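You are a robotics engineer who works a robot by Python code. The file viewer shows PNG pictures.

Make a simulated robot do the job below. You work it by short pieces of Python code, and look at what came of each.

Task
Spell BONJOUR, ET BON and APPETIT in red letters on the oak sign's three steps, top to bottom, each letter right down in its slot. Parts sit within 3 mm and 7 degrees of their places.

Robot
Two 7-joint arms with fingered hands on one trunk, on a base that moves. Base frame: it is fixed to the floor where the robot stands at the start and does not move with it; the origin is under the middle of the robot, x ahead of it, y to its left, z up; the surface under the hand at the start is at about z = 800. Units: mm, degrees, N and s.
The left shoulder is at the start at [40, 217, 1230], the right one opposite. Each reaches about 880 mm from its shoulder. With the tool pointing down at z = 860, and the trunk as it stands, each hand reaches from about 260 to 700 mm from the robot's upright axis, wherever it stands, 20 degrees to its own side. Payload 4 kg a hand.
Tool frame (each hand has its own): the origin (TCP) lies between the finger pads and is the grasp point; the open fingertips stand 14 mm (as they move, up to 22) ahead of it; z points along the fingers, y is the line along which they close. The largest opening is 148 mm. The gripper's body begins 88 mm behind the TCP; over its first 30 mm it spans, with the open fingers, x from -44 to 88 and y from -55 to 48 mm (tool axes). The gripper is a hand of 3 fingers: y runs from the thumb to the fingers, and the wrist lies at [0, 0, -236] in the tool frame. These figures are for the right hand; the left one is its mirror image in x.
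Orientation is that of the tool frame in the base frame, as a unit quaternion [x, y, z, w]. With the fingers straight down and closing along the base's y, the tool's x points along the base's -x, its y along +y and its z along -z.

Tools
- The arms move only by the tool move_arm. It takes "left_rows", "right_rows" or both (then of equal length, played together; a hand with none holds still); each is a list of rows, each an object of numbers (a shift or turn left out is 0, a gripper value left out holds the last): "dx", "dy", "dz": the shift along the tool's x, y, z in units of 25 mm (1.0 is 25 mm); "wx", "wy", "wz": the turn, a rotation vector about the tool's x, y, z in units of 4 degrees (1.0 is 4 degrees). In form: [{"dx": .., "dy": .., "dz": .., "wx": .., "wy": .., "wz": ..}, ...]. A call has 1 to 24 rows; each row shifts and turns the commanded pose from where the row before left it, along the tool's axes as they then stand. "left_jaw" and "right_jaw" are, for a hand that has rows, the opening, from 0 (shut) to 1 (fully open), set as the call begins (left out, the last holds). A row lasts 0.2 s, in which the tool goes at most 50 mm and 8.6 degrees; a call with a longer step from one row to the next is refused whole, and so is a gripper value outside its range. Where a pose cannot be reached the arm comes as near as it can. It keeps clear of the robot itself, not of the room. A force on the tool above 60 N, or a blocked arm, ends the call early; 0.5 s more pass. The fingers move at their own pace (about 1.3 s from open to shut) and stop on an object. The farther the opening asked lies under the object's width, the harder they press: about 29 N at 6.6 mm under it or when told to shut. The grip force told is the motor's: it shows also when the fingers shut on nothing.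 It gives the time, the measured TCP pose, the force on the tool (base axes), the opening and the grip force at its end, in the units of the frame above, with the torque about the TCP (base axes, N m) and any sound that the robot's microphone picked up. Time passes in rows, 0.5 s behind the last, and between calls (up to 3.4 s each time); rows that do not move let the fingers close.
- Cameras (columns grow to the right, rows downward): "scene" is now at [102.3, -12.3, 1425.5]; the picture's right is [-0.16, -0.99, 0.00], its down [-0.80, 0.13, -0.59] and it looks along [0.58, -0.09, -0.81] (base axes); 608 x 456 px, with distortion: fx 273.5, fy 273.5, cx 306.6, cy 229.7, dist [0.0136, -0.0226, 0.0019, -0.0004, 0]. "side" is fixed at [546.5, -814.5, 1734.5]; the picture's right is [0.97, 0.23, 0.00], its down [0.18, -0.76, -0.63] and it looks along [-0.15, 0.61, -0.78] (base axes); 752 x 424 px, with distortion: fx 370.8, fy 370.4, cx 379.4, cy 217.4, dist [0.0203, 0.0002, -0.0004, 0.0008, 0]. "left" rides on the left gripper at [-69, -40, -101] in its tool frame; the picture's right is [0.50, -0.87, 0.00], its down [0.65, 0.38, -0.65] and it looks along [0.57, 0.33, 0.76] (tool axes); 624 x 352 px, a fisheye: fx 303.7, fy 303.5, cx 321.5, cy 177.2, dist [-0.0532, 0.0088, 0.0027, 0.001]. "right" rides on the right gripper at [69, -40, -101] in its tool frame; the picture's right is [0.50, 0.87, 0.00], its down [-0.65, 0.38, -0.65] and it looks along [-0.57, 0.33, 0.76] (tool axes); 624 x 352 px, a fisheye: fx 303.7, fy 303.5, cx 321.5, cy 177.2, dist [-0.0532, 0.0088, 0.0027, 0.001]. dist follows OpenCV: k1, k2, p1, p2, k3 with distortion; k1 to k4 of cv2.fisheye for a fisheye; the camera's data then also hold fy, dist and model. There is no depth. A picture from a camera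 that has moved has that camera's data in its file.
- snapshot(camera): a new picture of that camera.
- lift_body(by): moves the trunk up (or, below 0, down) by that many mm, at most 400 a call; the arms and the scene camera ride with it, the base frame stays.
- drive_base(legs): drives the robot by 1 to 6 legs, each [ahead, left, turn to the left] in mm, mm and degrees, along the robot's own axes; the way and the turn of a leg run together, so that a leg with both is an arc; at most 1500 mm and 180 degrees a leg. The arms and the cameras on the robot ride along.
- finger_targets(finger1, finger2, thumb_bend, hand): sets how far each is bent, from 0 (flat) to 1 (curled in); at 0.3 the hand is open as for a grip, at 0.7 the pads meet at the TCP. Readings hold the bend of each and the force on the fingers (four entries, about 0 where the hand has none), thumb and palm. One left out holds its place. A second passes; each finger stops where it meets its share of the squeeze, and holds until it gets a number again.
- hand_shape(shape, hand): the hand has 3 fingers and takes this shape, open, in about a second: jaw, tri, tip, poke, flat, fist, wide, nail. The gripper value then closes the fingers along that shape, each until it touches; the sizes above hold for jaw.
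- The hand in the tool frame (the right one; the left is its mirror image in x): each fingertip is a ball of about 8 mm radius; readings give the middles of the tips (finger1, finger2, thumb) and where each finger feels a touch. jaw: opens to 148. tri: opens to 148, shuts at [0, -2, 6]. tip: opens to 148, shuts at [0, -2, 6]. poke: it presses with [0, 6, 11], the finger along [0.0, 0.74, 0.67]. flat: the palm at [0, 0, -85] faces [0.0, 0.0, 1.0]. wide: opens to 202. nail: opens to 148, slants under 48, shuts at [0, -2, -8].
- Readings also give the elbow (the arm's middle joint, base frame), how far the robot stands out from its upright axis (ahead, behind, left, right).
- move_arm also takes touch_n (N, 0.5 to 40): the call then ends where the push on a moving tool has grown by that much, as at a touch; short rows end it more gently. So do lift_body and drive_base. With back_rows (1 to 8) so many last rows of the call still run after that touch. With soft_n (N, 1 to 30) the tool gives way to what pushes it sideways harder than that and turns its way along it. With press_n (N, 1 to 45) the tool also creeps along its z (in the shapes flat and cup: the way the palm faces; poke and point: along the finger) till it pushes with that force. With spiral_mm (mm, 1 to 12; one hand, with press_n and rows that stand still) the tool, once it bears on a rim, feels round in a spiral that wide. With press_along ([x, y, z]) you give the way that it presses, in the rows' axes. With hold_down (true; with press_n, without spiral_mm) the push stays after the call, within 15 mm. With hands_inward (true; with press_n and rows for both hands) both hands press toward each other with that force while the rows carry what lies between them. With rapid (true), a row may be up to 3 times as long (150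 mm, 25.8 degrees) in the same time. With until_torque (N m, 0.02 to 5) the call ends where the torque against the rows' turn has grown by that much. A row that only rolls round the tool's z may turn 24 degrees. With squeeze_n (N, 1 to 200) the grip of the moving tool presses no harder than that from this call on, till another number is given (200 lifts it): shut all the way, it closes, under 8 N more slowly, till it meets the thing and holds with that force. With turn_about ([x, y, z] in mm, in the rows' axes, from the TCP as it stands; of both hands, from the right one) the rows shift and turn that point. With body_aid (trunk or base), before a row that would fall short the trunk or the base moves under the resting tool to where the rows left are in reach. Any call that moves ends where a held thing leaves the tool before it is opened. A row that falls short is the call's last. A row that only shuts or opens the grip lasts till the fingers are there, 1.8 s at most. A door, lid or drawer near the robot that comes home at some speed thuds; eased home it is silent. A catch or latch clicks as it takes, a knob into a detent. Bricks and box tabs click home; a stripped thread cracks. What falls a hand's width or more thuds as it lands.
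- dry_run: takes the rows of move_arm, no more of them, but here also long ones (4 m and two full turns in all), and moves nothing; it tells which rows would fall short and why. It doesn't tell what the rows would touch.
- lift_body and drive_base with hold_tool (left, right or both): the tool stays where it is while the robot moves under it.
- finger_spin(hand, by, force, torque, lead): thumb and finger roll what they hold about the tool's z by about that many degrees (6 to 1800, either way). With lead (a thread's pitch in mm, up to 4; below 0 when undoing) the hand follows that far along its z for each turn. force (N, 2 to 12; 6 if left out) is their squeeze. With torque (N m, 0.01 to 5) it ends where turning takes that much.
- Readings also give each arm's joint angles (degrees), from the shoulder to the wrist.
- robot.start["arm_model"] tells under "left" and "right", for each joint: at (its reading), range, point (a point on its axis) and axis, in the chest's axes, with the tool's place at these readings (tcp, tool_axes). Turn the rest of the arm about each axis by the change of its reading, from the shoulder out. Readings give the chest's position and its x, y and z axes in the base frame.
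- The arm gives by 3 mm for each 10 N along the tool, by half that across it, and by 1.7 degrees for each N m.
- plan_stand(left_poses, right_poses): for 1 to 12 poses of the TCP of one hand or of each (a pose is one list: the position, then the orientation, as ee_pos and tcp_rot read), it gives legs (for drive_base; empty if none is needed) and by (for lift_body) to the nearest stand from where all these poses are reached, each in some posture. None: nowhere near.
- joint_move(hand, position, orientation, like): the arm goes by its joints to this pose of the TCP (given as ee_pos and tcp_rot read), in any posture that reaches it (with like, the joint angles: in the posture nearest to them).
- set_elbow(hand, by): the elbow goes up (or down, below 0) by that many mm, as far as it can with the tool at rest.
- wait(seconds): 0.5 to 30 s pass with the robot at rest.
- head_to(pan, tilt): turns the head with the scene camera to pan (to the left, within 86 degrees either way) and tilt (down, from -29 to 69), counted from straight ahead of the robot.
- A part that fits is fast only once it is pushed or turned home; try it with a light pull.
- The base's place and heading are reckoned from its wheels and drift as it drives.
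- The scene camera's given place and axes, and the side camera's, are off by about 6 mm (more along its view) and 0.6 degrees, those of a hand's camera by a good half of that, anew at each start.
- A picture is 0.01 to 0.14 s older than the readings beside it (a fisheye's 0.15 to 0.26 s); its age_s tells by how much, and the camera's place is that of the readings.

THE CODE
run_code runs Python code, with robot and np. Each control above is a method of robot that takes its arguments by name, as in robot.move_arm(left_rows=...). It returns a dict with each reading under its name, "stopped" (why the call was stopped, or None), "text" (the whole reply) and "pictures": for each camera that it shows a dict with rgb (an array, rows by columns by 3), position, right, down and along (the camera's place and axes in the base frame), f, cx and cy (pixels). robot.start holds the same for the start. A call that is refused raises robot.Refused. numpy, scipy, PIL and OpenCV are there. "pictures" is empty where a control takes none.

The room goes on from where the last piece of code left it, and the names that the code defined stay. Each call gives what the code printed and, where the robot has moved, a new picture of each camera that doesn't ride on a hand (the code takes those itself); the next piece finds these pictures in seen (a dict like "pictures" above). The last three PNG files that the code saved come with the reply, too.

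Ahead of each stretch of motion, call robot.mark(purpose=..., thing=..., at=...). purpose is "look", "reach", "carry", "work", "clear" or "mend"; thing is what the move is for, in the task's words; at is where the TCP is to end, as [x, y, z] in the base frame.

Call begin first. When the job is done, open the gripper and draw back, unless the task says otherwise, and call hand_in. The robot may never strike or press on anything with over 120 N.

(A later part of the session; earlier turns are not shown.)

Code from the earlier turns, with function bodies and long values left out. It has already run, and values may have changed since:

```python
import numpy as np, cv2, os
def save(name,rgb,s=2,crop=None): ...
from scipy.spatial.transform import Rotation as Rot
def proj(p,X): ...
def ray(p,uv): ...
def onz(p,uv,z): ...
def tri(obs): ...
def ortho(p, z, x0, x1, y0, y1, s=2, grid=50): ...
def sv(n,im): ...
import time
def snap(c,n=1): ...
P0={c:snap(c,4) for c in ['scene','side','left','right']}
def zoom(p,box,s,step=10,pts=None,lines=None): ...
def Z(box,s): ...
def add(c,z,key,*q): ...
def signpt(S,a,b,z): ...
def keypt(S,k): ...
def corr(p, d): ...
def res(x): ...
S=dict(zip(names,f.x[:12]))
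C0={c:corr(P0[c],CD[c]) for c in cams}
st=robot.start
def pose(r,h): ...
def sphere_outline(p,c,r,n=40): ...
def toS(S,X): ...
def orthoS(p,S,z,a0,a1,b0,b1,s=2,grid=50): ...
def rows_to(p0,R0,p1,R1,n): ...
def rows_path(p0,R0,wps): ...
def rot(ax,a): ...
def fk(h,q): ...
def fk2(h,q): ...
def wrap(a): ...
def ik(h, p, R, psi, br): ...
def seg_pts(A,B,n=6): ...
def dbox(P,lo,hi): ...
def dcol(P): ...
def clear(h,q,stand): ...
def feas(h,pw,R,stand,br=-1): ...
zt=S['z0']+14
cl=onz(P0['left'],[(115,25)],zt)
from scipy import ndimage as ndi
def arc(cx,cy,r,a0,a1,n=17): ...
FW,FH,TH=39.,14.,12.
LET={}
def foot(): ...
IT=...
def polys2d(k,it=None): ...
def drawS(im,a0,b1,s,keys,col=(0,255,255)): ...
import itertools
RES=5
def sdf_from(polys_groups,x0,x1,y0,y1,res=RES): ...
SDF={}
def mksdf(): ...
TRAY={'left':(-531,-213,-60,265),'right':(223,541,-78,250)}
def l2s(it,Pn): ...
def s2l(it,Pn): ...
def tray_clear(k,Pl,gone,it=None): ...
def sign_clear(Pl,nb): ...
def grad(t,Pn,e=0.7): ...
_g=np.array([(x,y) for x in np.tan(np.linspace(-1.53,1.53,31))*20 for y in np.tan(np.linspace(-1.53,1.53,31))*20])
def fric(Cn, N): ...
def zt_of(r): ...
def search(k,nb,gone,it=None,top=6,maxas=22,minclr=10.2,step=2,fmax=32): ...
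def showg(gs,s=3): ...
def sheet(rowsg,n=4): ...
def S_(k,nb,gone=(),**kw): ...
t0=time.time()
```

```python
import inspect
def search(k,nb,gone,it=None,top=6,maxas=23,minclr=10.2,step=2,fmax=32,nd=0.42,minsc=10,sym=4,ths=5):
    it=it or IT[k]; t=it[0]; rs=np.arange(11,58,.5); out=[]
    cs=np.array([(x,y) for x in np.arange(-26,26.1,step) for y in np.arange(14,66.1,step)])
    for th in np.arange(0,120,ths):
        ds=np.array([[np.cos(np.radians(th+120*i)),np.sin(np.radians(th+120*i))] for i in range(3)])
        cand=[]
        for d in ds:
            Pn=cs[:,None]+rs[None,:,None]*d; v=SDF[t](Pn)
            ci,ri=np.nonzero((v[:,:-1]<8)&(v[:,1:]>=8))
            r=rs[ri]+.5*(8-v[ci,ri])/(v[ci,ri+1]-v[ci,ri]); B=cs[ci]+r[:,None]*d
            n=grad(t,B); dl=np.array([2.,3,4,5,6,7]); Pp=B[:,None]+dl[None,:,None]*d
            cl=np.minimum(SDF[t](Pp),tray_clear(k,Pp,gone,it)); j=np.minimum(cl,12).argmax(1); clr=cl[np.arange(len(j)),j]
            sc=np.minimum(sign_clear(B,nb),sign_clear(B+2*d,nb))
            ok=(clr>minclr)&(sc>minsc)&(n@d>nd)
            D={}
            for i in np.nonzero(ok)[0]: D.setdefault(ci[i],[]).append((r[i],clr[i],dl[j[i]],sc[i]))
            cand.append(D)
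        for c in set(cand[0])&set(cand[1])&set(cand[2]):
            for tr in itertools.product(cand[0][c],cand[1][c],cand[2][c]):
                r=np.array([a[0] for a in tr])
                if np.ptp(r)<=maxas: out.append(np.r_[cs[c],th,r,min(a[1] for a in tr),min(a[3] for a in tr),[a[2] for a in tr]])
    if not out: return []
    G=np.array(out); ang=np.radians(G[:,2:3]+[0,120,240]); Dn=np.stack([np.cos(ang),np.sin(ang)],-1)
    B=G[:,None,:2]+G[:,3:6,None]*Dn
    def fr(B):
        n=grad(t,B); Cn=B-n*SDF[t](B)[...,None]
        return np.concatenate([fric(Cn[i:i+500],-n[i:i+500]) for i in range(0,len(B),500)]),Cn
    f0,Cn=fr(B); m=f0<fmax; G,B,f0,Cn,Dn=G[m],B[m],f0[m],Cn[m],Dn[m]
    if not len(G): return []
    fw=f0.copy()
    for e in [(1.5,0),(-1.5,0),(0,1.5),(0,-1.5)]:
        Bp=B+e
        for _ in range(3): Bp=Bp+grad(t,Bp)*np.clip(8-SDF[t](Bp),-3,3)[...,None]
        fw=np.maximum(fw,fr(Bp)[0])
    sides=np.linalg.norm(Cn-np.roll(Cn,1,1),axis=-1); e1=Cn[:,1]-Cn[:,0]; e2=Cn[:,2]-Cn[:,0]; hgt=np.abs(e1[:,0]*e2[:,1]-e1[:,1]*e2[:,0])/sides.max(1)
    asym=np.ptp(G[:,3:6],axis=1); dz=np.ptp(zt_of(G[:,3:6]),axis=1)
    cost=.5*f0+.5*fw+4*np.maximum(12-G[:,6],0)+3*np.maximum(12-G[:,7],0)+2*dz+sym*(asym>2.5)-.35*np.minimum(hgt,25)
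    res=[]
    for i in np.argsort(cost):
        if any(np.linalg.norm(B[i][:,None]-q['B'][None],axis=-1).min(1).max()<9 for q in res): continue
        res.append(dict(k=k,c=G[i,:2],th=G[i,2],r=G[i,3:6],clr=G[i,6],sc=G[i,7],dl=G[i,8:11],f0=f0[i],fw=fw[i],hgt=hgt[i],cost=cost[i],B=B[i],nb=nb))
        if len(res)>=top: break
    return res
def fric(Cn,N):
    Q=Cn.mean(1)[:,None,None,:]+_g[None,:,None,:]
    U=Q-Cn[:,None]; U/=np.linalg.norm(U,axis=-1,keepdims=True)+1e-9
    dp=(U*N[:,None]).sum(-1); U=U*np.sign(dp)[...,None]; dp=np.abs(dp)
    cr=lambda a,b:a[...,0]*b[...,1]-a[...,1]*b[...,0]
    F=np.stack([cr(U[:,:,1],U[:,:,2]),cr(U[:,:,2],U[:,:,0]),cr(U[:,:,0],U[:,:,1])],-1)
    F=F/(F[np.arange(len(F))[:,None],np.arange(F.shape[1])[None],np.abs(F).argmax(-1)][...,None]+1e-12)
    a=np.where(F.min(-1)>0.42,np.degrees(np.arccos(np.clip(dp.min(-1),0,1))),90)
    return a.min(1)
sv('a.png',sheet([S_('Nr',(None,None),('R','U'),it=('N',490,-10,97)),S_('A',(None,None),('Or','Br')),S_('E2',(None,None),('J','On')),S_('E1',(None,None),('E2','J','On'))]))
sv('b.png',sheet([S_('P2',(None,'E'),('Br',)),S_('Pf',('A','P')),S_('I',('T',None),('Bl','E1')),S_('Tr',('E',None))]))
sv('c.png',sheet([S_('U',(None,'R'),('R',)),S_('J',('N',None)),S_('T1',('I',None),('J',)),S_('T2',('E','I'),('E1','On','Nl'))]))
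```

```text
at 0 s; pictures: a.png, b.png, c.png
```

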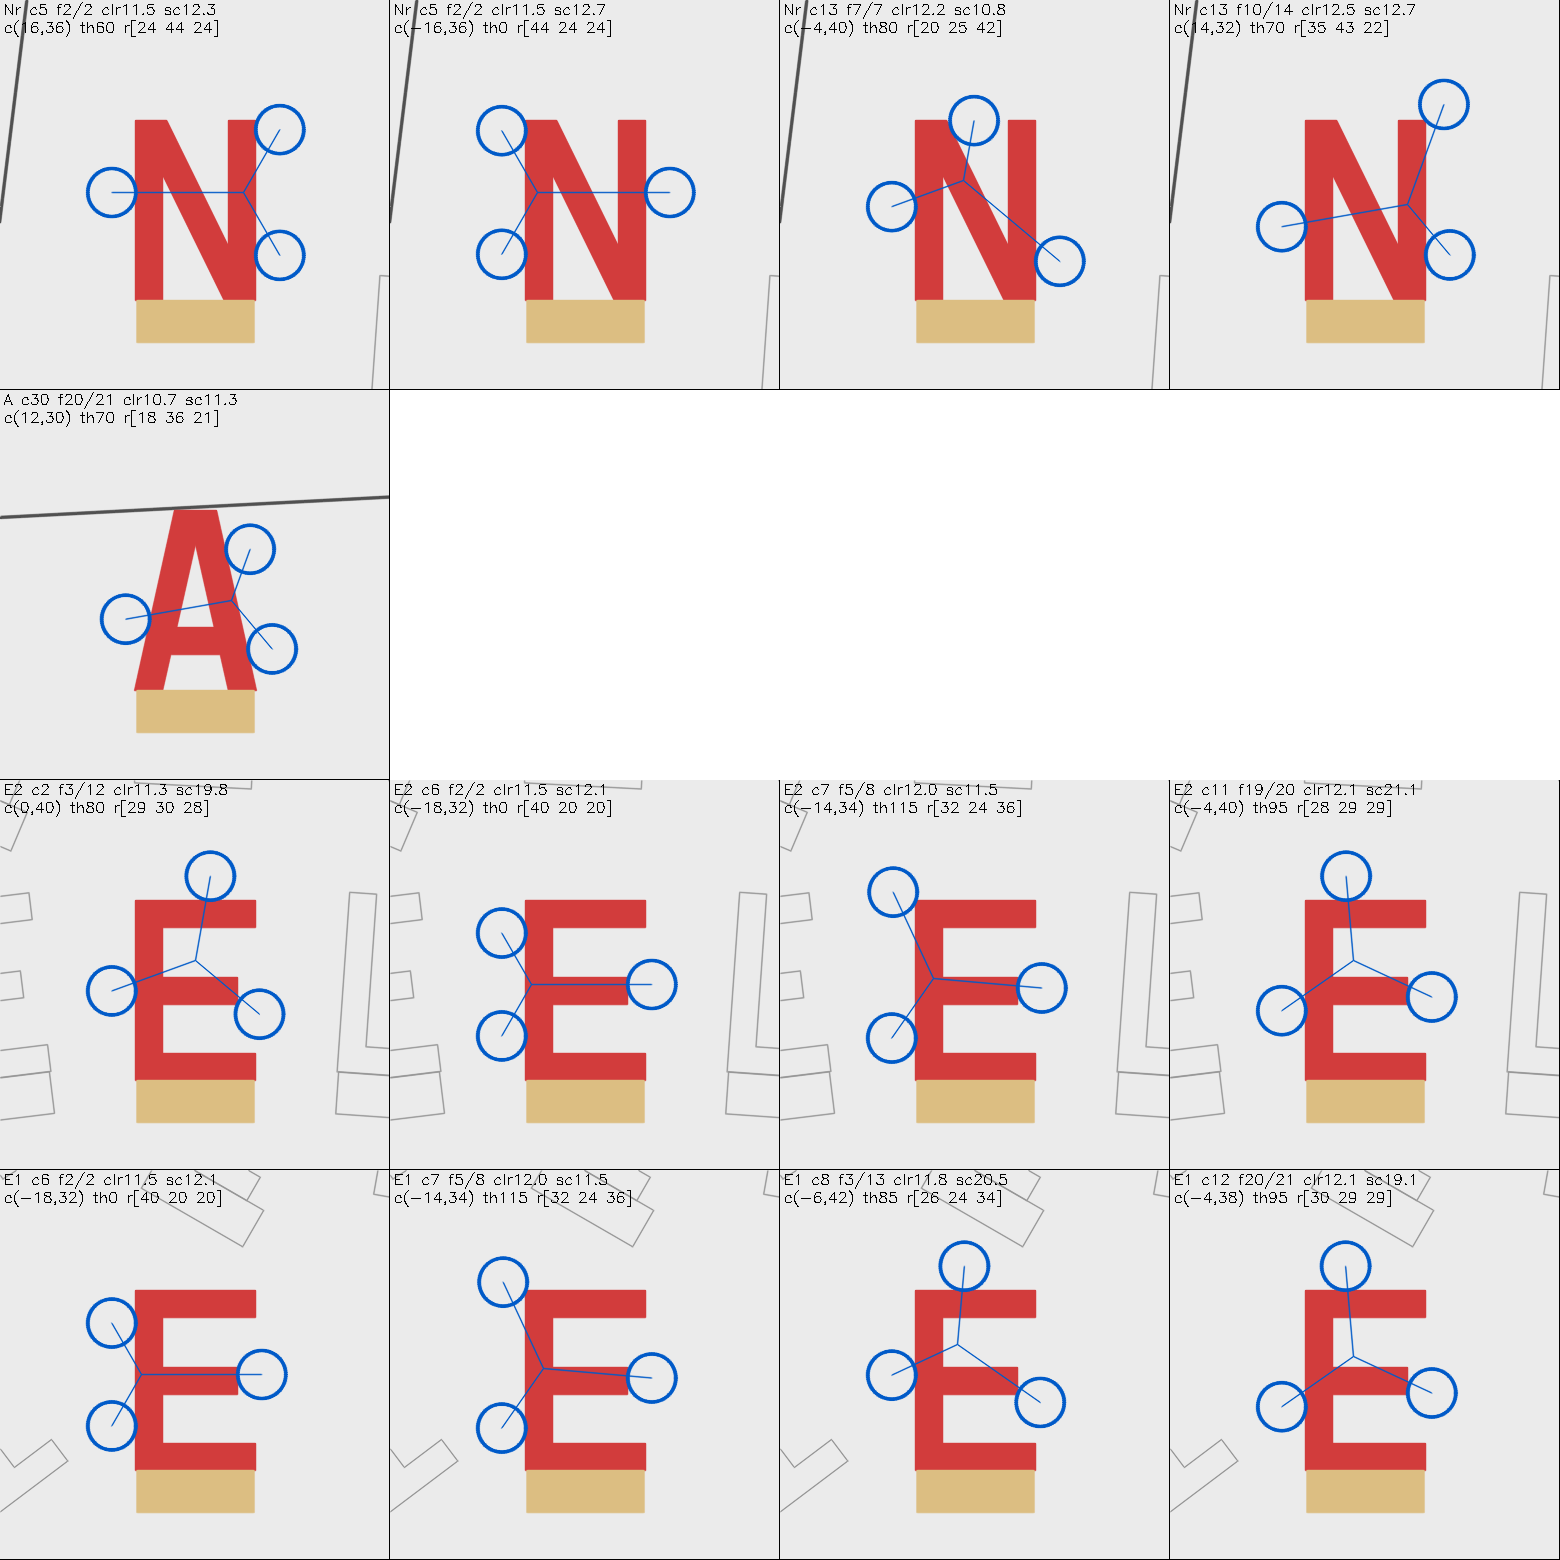

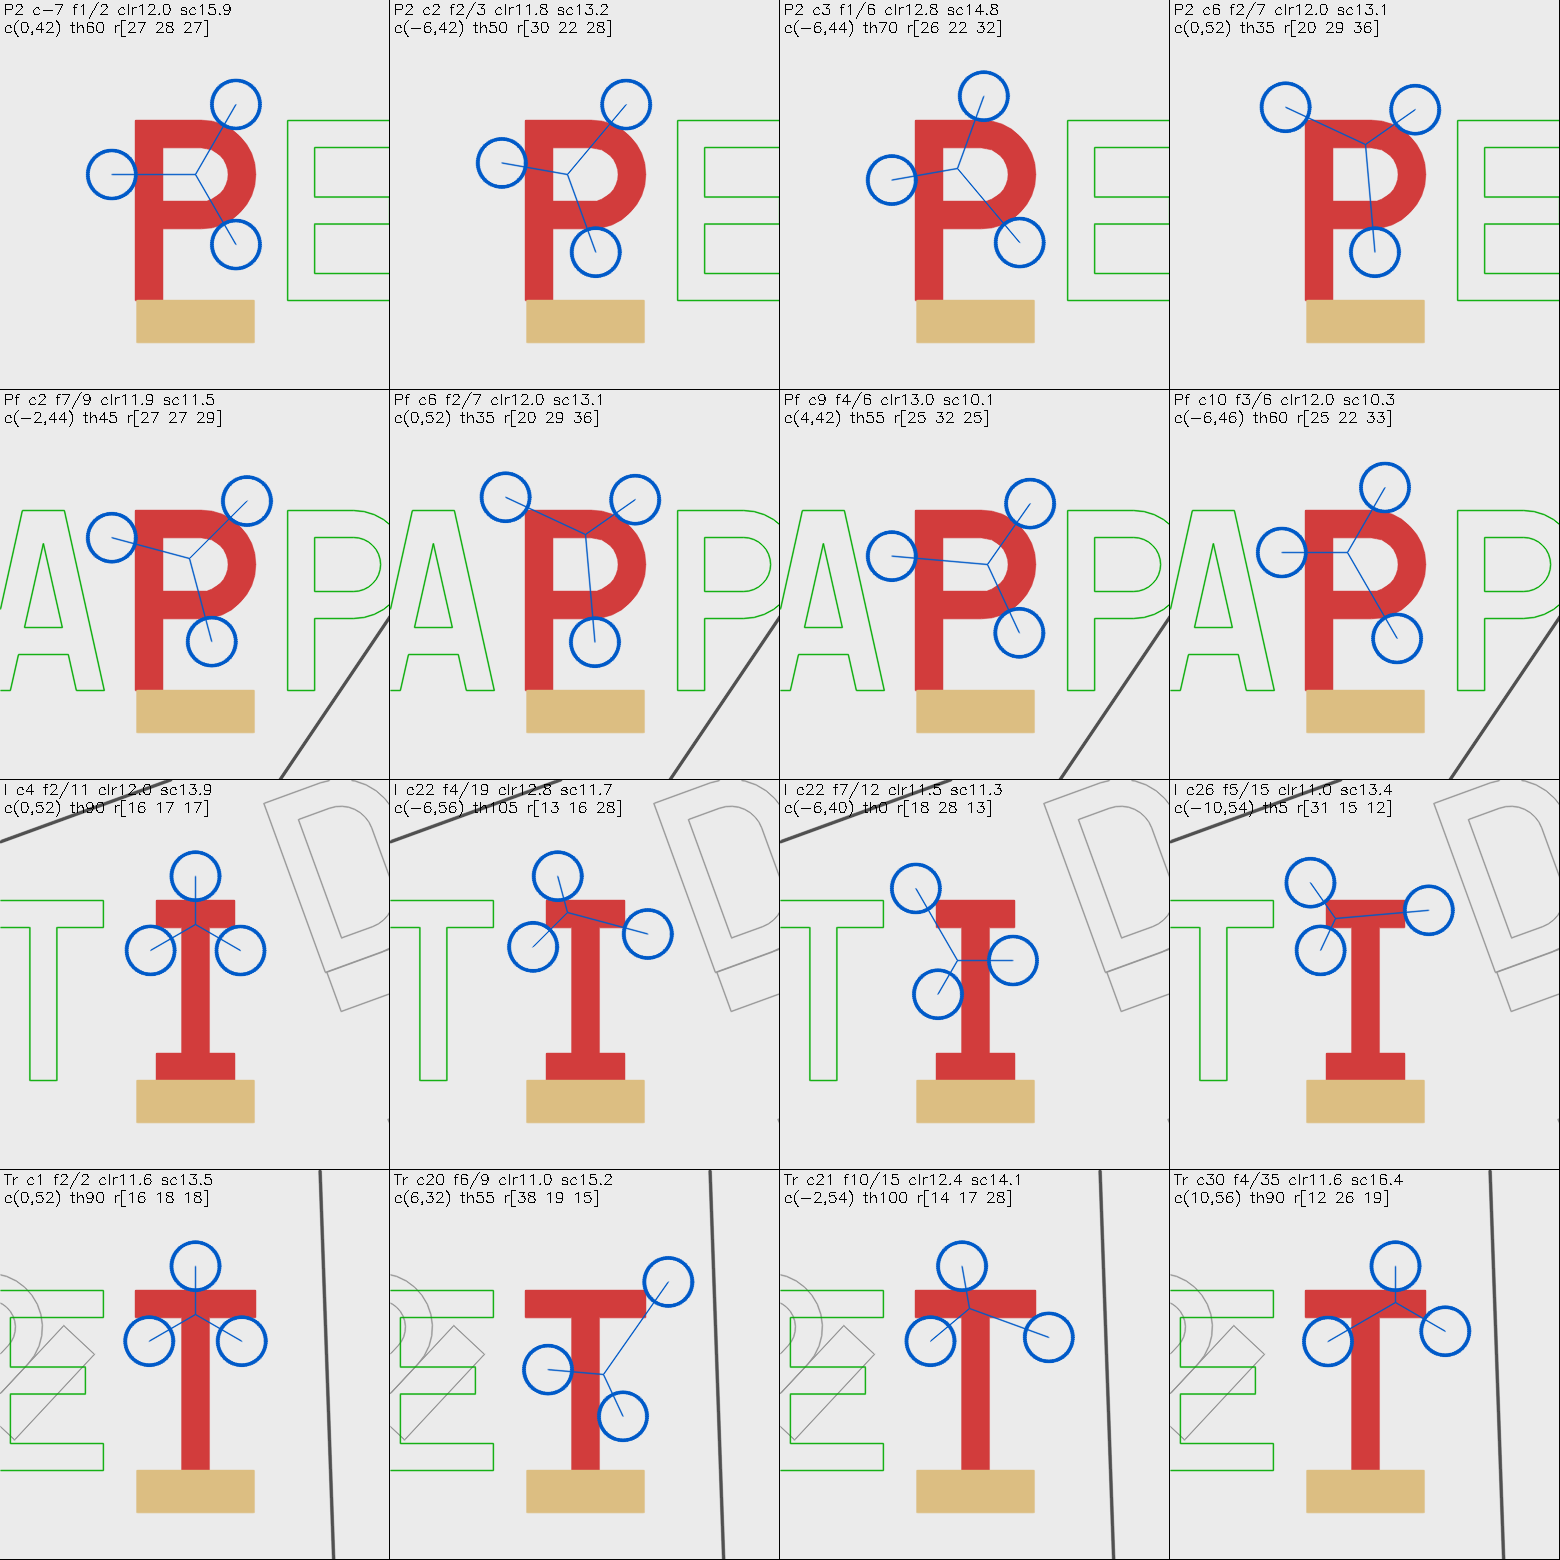

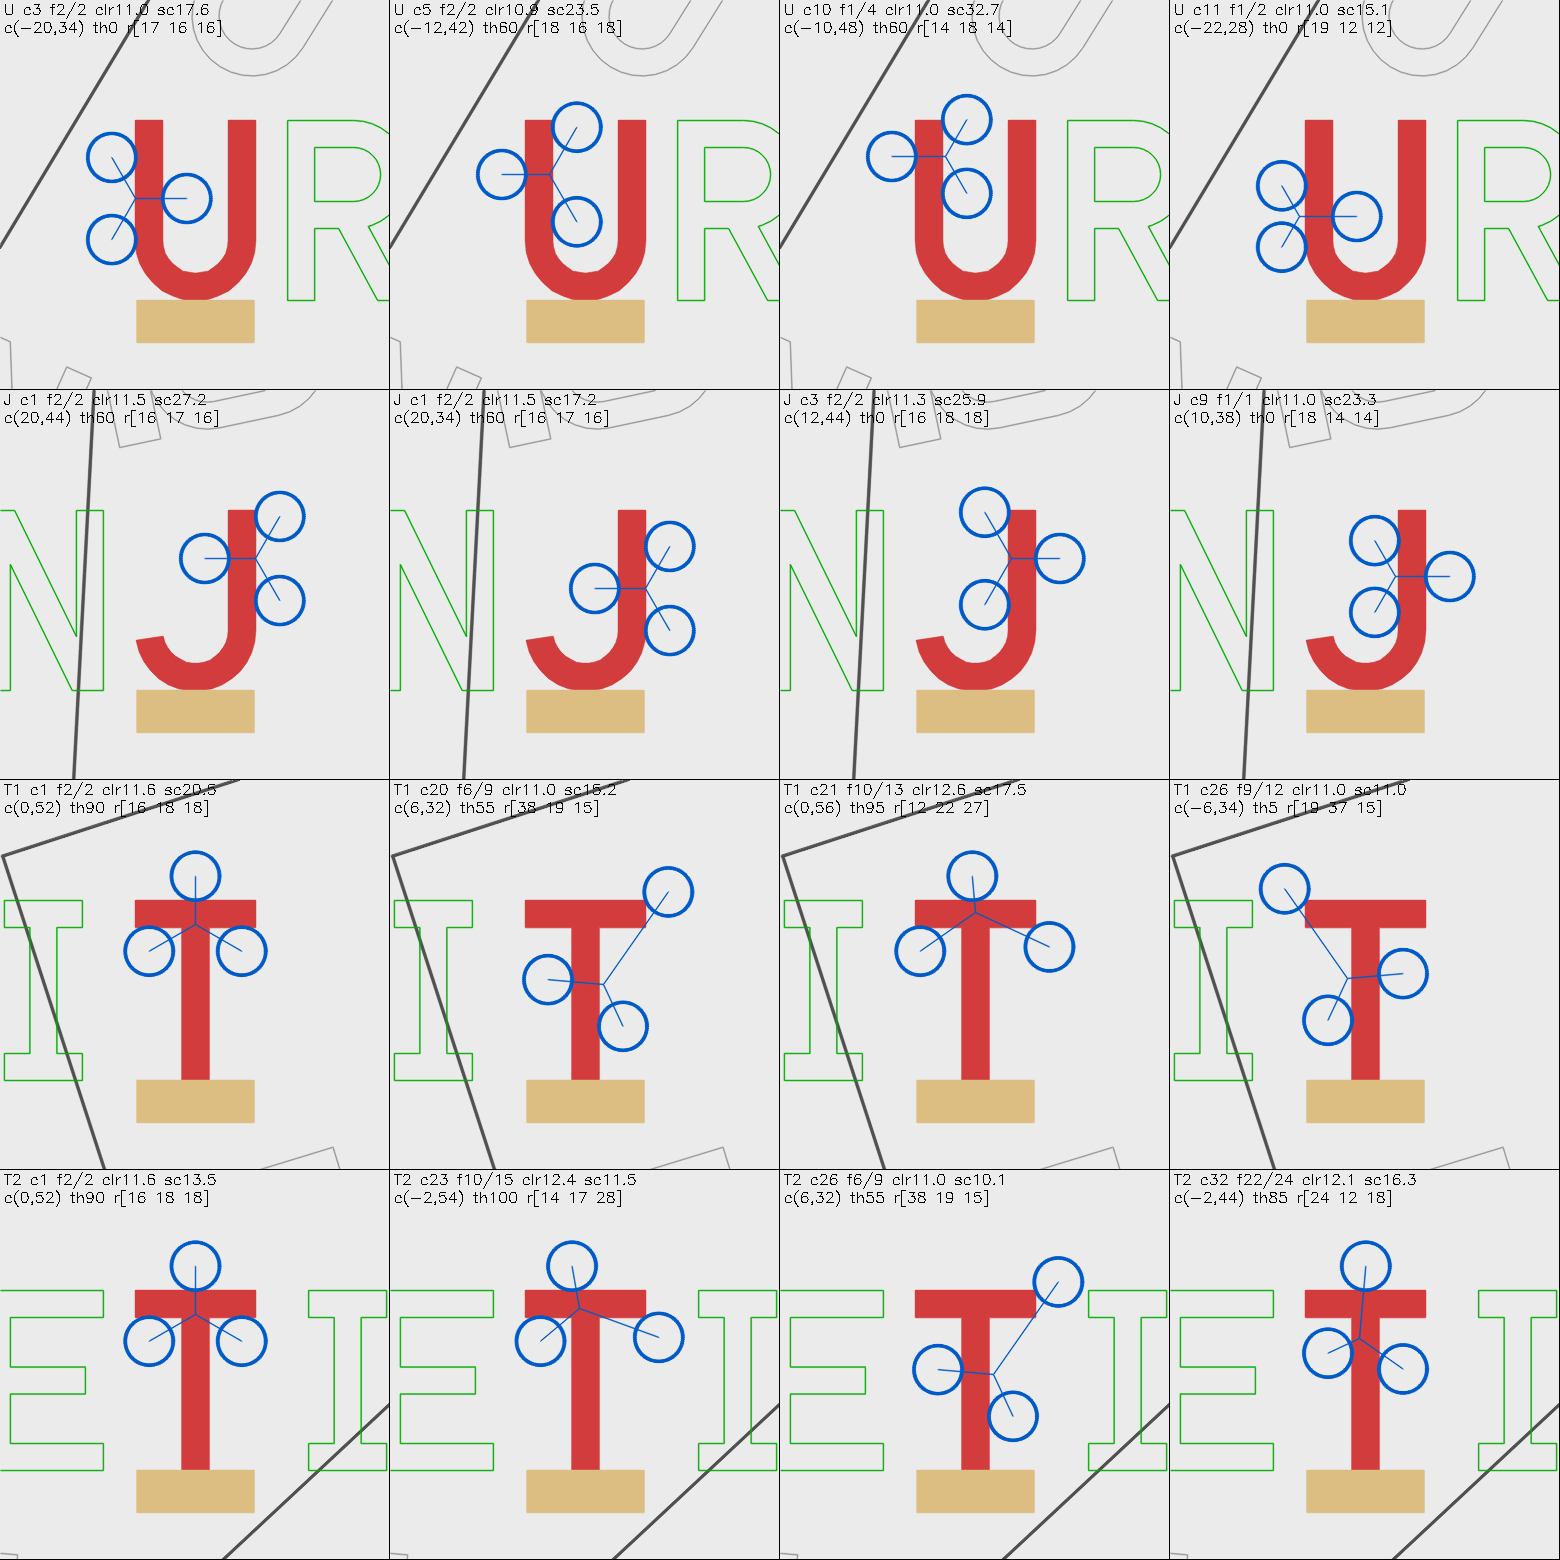

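```python
def s3(a,b,z): return signpt(S,a,b,z)
def leg_to(x,y,hd,cur):
    dth=np.radians(hd-cur[2]); c,s=np.cos(np.radians(cur[2])),np.sin(np.radians(cur[2]))
    D=np.array([[c,s],[-s,c]])@(np.array([x,y])-cur[:2])
    k=1 if abs(dth)<1e-6 else (dth/2)/np.sin(dth/2); c,s=np.cos(dth/2),np.sin(dth/2)
    v=k*np.array([[c,s],[-s,c]])@D
    return [float(v[0]),float(v[1]),float(np.degrees(dth))]
tg=s3(-35,-422,0); leg=leg_to(tg[0],tg[1],S['yaw']-5,np.array(st['robot x, y, heading'])); print(tg,leg)
robot.mark(purpose='reach',thing='letter B',at=[float(v) for v in s3(-499,206,1000)])
r=robot.drive_base(legs=[leg]); print(r['text'])
```

```text
[137.05 164.6    0.  ] [96.33524702838747, 196.41168229668384, -26.438277122174316]
t: 2.6
left_ee_pos: [651.9, 104.4, 1061.1]
left_tcp_rot: [0.234, 0.972, 0.0, -0.001]
left_wrist_force: [-0.4, 0.5, 0.0]
left_torque: [0.0, -0.01, -0.02]
left_finger_gap: 148.0
left_gripper_force: 0.1
left_shape: jaw
left_bend: [0.3, 0.3, 0.3]
left_finger forces: [0.0, 0.1, 0.1, 0.0, 0.1, 0.0]
left_fingertips: [[-70.7, 41.2, 6.4], [70.9, 41.4, 6.4], [0.1, -82.5, 5.7]]
left_joint angles: [97.6, 38.2, -88.1, 103.2, -121.8, 116.7, -63.6]
left_elbow: [629.7, 379.2, 1270.9]
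right_ee_pos: [405.3, -193.8, 1118.6]
right_tcp_rot: [0.235, 0.972, 0.0, -0.001]
right_wrist_force: [0.5, 0.6, 0.4]
right_torque: [0.01, -0.02, 0.01]
right_finger_gap: 147.8
right_gripper_force: 0.0
right_shape: jaw
right_bend: [0.3, 0.3, 0.3]
right_finger forces: [0.0, 0.0, 0.1, 0.1, 0.0, 0.0]
right_fingertips: [[70.7, 41.1, 5.7], [-71.7, 40.8, 6.4], [0.0, -82.5, 5.8]]
right_joint angles: [97.4, 44.5, -73.7, 119.6, -124.2, 134.1, 118.3]
right_elbow: [209.8, -379.6, 1276.2]
trunk travel left (down, up): [-400.0, 106.0]
robot x, y, heading: [132.2, 168.3, -27.0]
stands out: [585.0, 276.0, 483.0, 524.0]
chest position: [138.7, 165.1, 1228.5]
chest axes: [[0.8892, -0.4575, -0.0041], [0.4575, 0.8892, 0.0006], [0.0034, -0.0025, 1.0]]
head pan, tilt: [-9.0, 53.9]
at 3 s; pictures: scene, side
```

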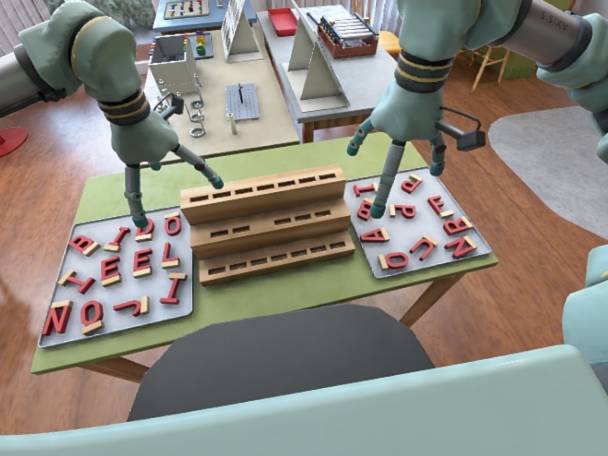

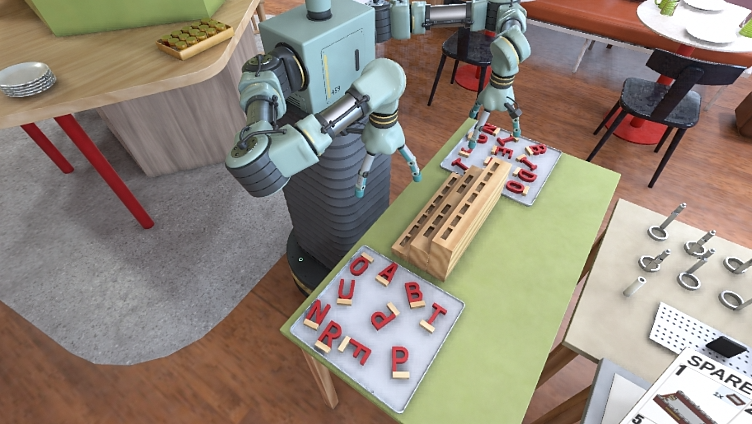

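```python
LAST=r; LOG=[]
def shot(c,n=2,tag=''):
    p=snap(c,n); p['cam']=c; p['tag']=tag; p['t']=LAST['t']; p['stand']=STAND
    if c in('left','right'): p['tcp']=pose(LAST,c); p['tips']=np.array(LAST[c+'_fingertips'])
    LOG.append(p); return p
STAND=0
for c in P0:
    P0[c].update(cam=c,tag='start',t=0,stand=0)
    if c in('left','right'): P0[c]['tcp']=pose(st,c); P0[c]['tips']=np.array(st[c+'_fingertips'])
    LOG.append(P0[c])
STAND=1
P1={c:shot(c,2,'afterdrive') for c in ['scene','left','right']}
def mount(p):
    t,R=p['tcp']; M=np.array([p['right'],p['down'],p['along']]).T
    return R.T@(p['position']-t),R.T@M
for p in LOG:
    if 'tcp' in p: print(p['cam'],mount(p)[0],mount(p)[1].ravel().round(4)*100)
def SA():
    t=np.radians(S['yaw']); return np.array([np.sin(t),-np.cos(t),0]),np.array([np.cos(t),np.sin(t),0])
def toolR(ex,ey,phi):
    # letter axes ex, ey (world); thumb at angle phi in the letter plane
    n=np.cross(ex,ey); f=np.radians(phi); y=-(np.cos(f)*ex+np.sin(f)*ey); z=-n
    return np.c_[np.cross(y,z),y,z]
def flat_axes(th):
    A,B=SA(); t=np.radians(th); return np.cos(t)*A+np.sin(t)*B,-np.sin(t)*A+np.cos(t)*B
def traj(p0,R0,wps,v=38,w=7.0,ease=True,n=None,smooth=0.12):
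    # smooth pose path through waypoints; returns list of poses, one per row
    Ps=[np.array(p0,float)]+[np.array(a,float) for a,_ in wps]; Rs=[R0]+[b for _,b in wps]
    pp=[Ps[0]];qq=[Rs[0]]
    for i in range(len(Ps)-1):
        rv=Rot.from_matrix(Rs[i].T@Rs[i+1]).as_rotvec(); m=max(2,int(20*max(np.linalg.norm(Ps[i+1]-Ps[i])/v,np.degrees(np.linalg.norm(rv))/w)))
        for s in np.arange(1,m+1)/m: pp.append(Ps[i]+(Ps[i+1]-Ps[i])*s); qq.append(Rs[i]@Rot.from_rotvec(rv*s).as_matrix())
    pp=np.array(pp); q=Rot.from_matrix(np.array(qq)).as_quat()
    for i in range(1,len(q)):
        if q[i]@q[i-1]<0: q[i]=-q[i]
    X=np.c_[pp,q]
    if len(wps)>1 and smooth:
        k=min(len(X)-1,60); Xp=np.vstack([2*X[0]-X[k:0:-1],X,2*X[-1]-X[-2:-k-2:-1]]); X=ndi.gaussian_filter1d(Xp,smooth*100,axis=0)[k:-k]
        X[0]=np.r_[pp[0],q[0]]; X[-1]=np.r_[pp[-1],q[-1]]
    T=(len(X)-1)/20; N=n or max(2,int(np.ceil(T+(1.5 if ease else 0))))
    wgt=np.ones(N)
    if ease and N>=3:
        wgt[0]=wgt[-1]=.45
        if N>=6: wgt[1]=wgt[-2]=.85
    s=np.cumsum(wgt)/wgt.sum()*(len(X)-1)
    Y=np.stack([np.interp(s,np.arange(len(X)),X[:,j]) for j in range(7)],1)
    return [(y[:3],Rot.from_quat(y[3:]).as_matrix()) for y in Y]
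def torows(p,R,ps):
    rows=[]
    for pn,Rn in ps:
        d=R.T@(pn-p)/25; w=np.degrees(Rot.from_matrix(R.T@Rn).as_rotvec())/4
        rows.append({k:float(v) for k,v in zip(['dx','dy','dz','wx','wy','wz'],np.r_[d,w])}); p,R=pn,Rn
    return rows
def plan(wp,**kw):
    # wp: {hand:[(p,R),...]}; same number of rows for both
    N=max(len(traj(*pose(LAST,h),w,**kw)) for h,w in wp.items())
    return {h+'_rows':torows(*pose(LAST,h),traj(*pose(LAST,h),w,n=N,**kw)) for h,w in wp.items()}
def chest(pw,R,r=None,dz=0):
    r=r or LAST; c=np.array(r['chest position'])+[0,0,dz]; M=np.array(r['chest axes']).T; return M.T@(pw-c),M.T@R
Rl=toolR(*flat_axes(42),83); Rq=toolR(*flat_axes(92),195)
hl=s3(-490,185,1075); hr=s3(345,-35,1085)
for h,p_,R_ in [('left',hl,Rl),('right',hr,Rq)]:
    print(h,[ik(h,*chest(p_,R_),psi,1) for psi in (80,95)])
pl=plan({'left':[(hl,Rl)],'right':[(hr,Rq)]}); print(len(pl['left_rows']))
print(robot.dry_run(**pl)['text'])
sv('a.png',np.vstack([zoom(P1['left'],(0,0,624,352),2,0),zoom(P1['right'],(0,0,624,352),2,0)]))
```

```text
left [-67.8  -40.1  -98.96] [ 49.98  65.32  56.89 -86.61  37.83  32.66  -0.19 -65.6   75.47]
right [ 68.1  -40.8  -99.33] [ 50.   -65.37 -56.8   86.6   37.83  32.69   0.13 -65.53  75.53]
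left [-68.78 -41.39 -98.51] [ 50.28  65.51  56.4  -86.43  37.9   33.06   0.29 -65.37  75.67]
right [  69.35  -40.51 -102.35] [ 49.96 -65.52 -56.65  86.62  37.72  32.76  -0.1  -65.45  75.6 ]
left [array([  95.62,   52.3 ,  -82.15,   53.86, -139.67,  127.16,   -3.26]), array([ 105.21,   52.  , -103.53,   53.86, -119.92,  115.36,    3.34])]
right [array([  94.45,   63.6 ,  -77.65,  113.01, -129.54,  131.12,  160.31]), array([ 118.62,   62.89, -109.68,  113.01, -111.84,  110.27,  169.73])]
21
every row is in reach
left fingertips at the last pose, as now bent (base frame): [[814.0, 423.0, 1069.0], [846.0, 285.0, 1070.0], [950.0, 382.0, 1070.0]]
right fingertips at the last pose, as now bent (base frame): [[402.0, -263.0, 1081.0], [391.0, -405.0, 1081.0], [274.0, -324.0, 1081.0]]
at 3 s; pictures: scene, side, a.png
```

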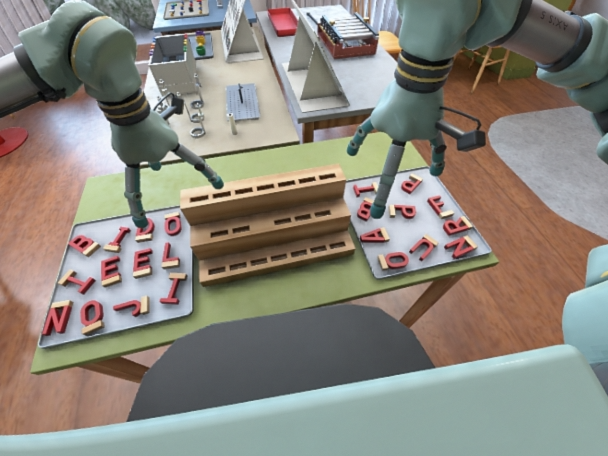

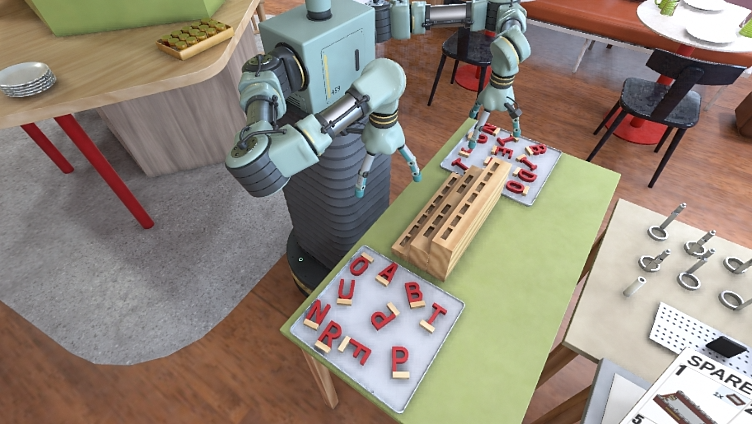

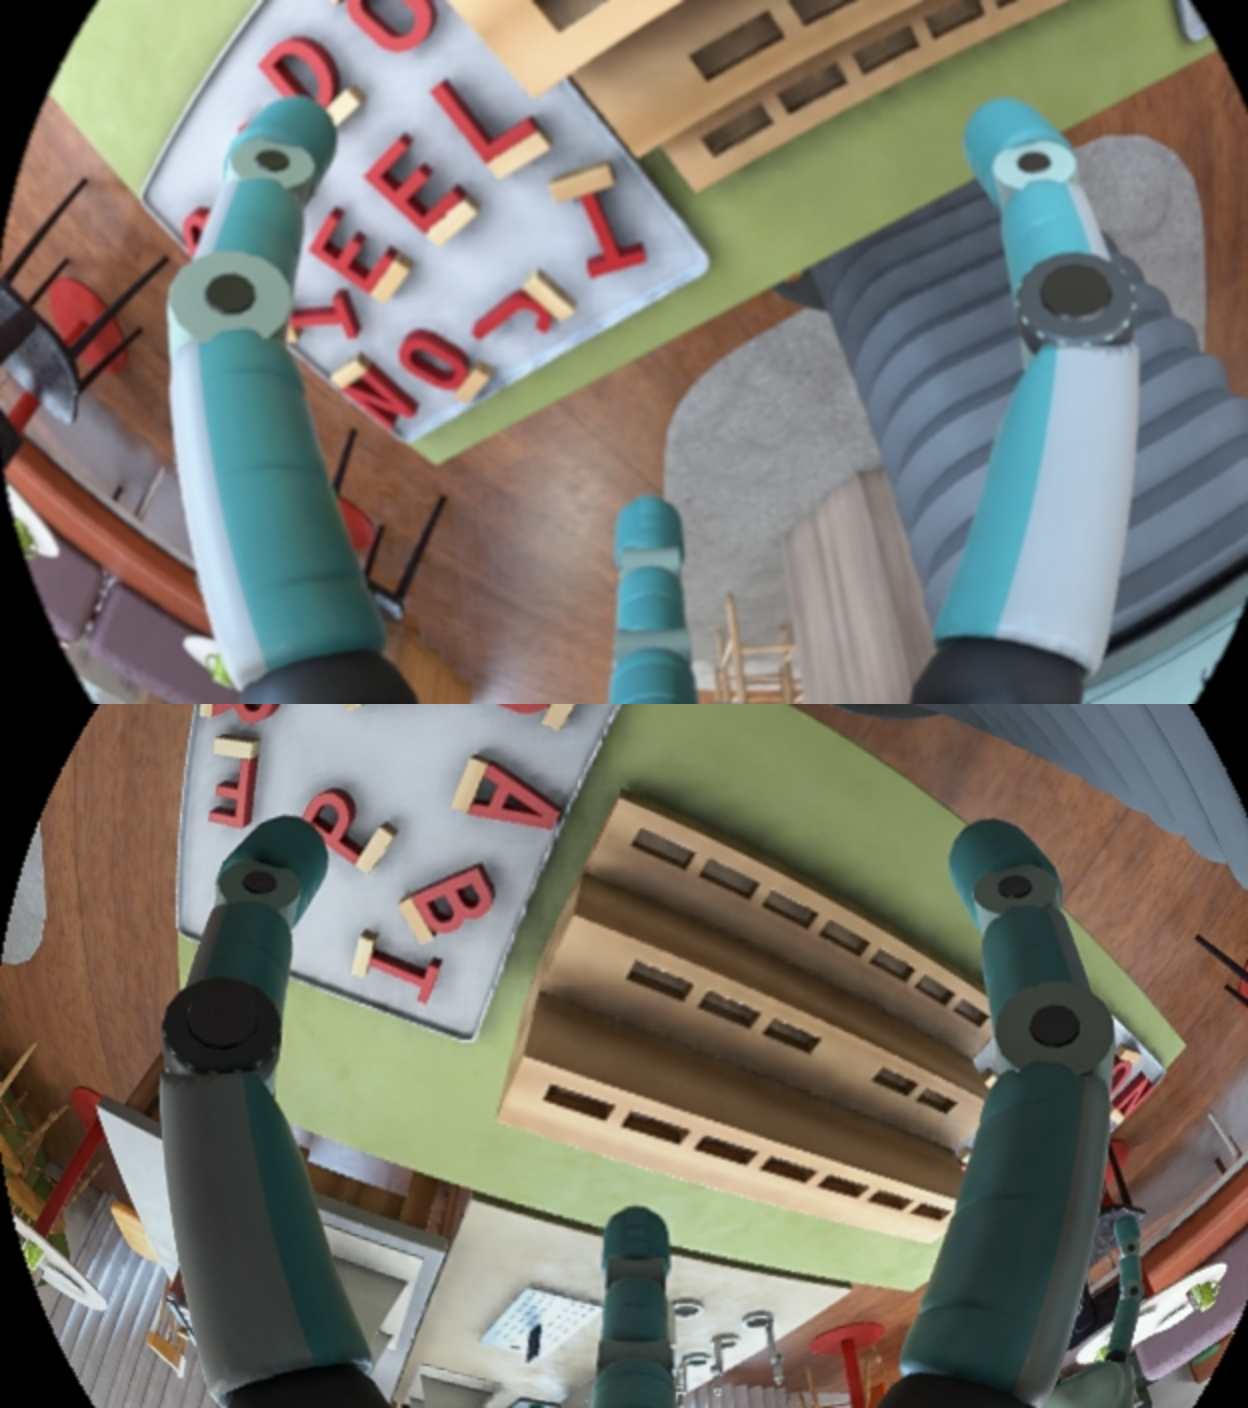

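```python
def brief(r,hs=('left','right')):
    print('t',r['t'],'stopped:',r['stopped'],'| chest z',r['chest position'][2],[ (k,r[k]) for k in r if 'sound' in k or 'heard' in k])
    for h in hs:
        p_,R_=pose(r,h); print(' ',h,'abz',toS(S,p_)[0].round(1),'F',r[h+'_wrist_force'],'gap',r[h+'_finger_gap'],'grip',r[h+'_gripper_force'],'q',np.round(r[h+'_joint angles']).astype(int),'elbow',toS(S,np.array(r[h+'_elbow']))[0].round())
        print('     bend',r[h+'_bend'],'ff',r[h+'_finger forces'],'tips',r[h+'_fingertips'])
    ex=[k for k in r if k not in st and k not in('pictures',)]
    if ex: print('  extra',{k:r[k] for k in ex})
TIPLOG=[]
def do(f,hs=('left','right'),quiet=False,**kw):
    global LAST
    r=f(**kw); LAST=r
    for h in('left','right'): TIPLOG.append((h,r[h+'_bend'],r[h+'_fingertips'],r[h+'_finger_gap'],r[h+'_finger forces']))
    if not quiet: brief(r,hs)
    return r
robot.mark(purpose='reach',thing='letters B and R',at=[float(v) for v in hl-[0,0,80]])
r=do(robot.move_arm,**pl)
P2={c:shot(c,2,'hover0') for c in ['left','right']}
r=do(robot.lift_body,by=-80)
P3={c:shot(c,3,'hover1') for c in ['scene','left','right']}
sv('a.png',zoom(P3['left'],(0,0,624,352),2.5,0)); sv('b.png',zoom(P3['right'],(0,0,624,352),2.5,0))
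for p in LOG:
    if 'tcp' in p: print(p['cam'],p['position'],p['tcp'][0],mount(p)[0],mount(p)[1].ravel().round(4)*100)
```

```text
t 7.9 stopped: None | chest z 1228.6 []
  left abz [-491.2  186.4 1076. ] F [-0.4, -1.3, 0.3] gap 148.0 grip 0.1 q [  98   52  -86   54 -135  124   -2] elbow [-494.  -94. 1264.]
     bend [0.3, 0.3, 0.3] ff [0.0, 0.0, 0.0, 0.0, 0.0, 0.0] tips [[-70.7, 41.2, 6.4], [70.9, 41.4, 6.4], [0.1, -82.5, 5.7]]
  right abz [ 345.3  -34.8 1086. ] F [0.4, -0.3, -0.2] gap 147.8 grip 0.0 q [  88   63  -69  113 -135  138  156] elbow [ 511. -247. 1237.]
     bend [0.3, 0.3, 0.3] ff [0.1, 0.1, 0.0, 0.1, 0.0, 0.0] tips [[70.7, 41.1, 5.7], [-71.7, 40.8, 6.4], [0.0, -82.5, 5.8]]
  extra {"left joints allow a turn about the tool's z of": [170.0, -180.0], "right joints allow a turn about the tool's z of": [30.0, -340.0]}
t 9.5 stopped: None | chest z 1149.3 []
  left abz [-489.6  186.8  996.1] F [0.0, -0.4, 0.6] gap 148.0 grip 0.1 q [  97   52  -84   54 -137  126   -2] elbow [-497.  -93. 1183.]
     bend [0.3, 0.3, 0.3] ff [0.0, 0.0, 0.0, 0.1, 0.1, 0.0] tips [[-70.7, 41.2, 6.4], [70.9, 41.4, 6.4], [0.1, -82.5, 5.7]]
  right abz [ 344.5  -36.8 1008.2] F [0.4, 0.6, 0.0] gap 147.8 grip 0.0 q [  89   63  -69  113 -135  138  156] elbow [ 511. -246. 1157.]
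     bend [0.3, 0.3, 0.3] ff [0.1, 0.1, 0.0, 0.0, 0.1, 0.0] tips [[70.7, 41.1, 5.7], [-71.7, 40.8, 6.4], [0.0, -82.5, 5.8]]
left [ 558.3  139.5 1160.1] [ 490.7  179.6 1061. ] [-67.8  -40.1  -98.96] [ 49.98  65.32  56.89 -86.61  37.83  32.66  -0.19 -65.6   75.47]
right [ 338.2 -239.2 1220. ] [ 405.9 -198.4 1120.4] [ 68.1  -40.8  -99.33] [ 50.   -65.37 -56.8   86.6   37.83  32.69   0.13 -65.53  75.53]
left [ 694.5   36.2 1159.5] [ 651.9  104.4 1061.1] [-68.78 -41.39 -98.51] [ 50.28  65.51  56.4  -86.43  37.9   33.06   0.29 -65.37  75.67]
right [ 325.3 -198.2 1221.1] [ 405.3 -193.8 1118.6] [  69.35  -40.51 -102.35] [ 49.96 -65.52 -56.65  86.62  37.72  32.76  -0.1  -65.45  75.6 ]
left [ 893.2  438.6 1173.4] [ 870.8  364.3 1076. ] [-66.76 -38.56 -97.8 ] [ 50.08  65.54  56.54 -86.56  38.05  32.56  -0.17 -65.25  75.78]
right [ 323.9 -258.9 1186.2] [ 356.7 -331.7 1086. ] [  70.03  -38.36 -100.2 ] [ 49.97 -65.65 -56.5   86.62  37.85  32.63  -0.03 -65.25  75.78]
left [ 892.   438.9 1095.7] [870.6 362.7 996.1] [-68.79 -38.3  -99.93] [ 49.89  65.63  56.6  -86.67  37.72  32.66   0.08 -65.34  75.7 ]
right [ 322.8 -258.8 1106.4] [ 355.2 -330.2 1008.2] [ 68.81 -37.72 -98.15] [ 49.99 -65.58 -56.57  86.61  37.83  32.69  -0.03 -65.35  75.7 ]
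at 9 s; pictures: scene, side, a.png, b.png
```

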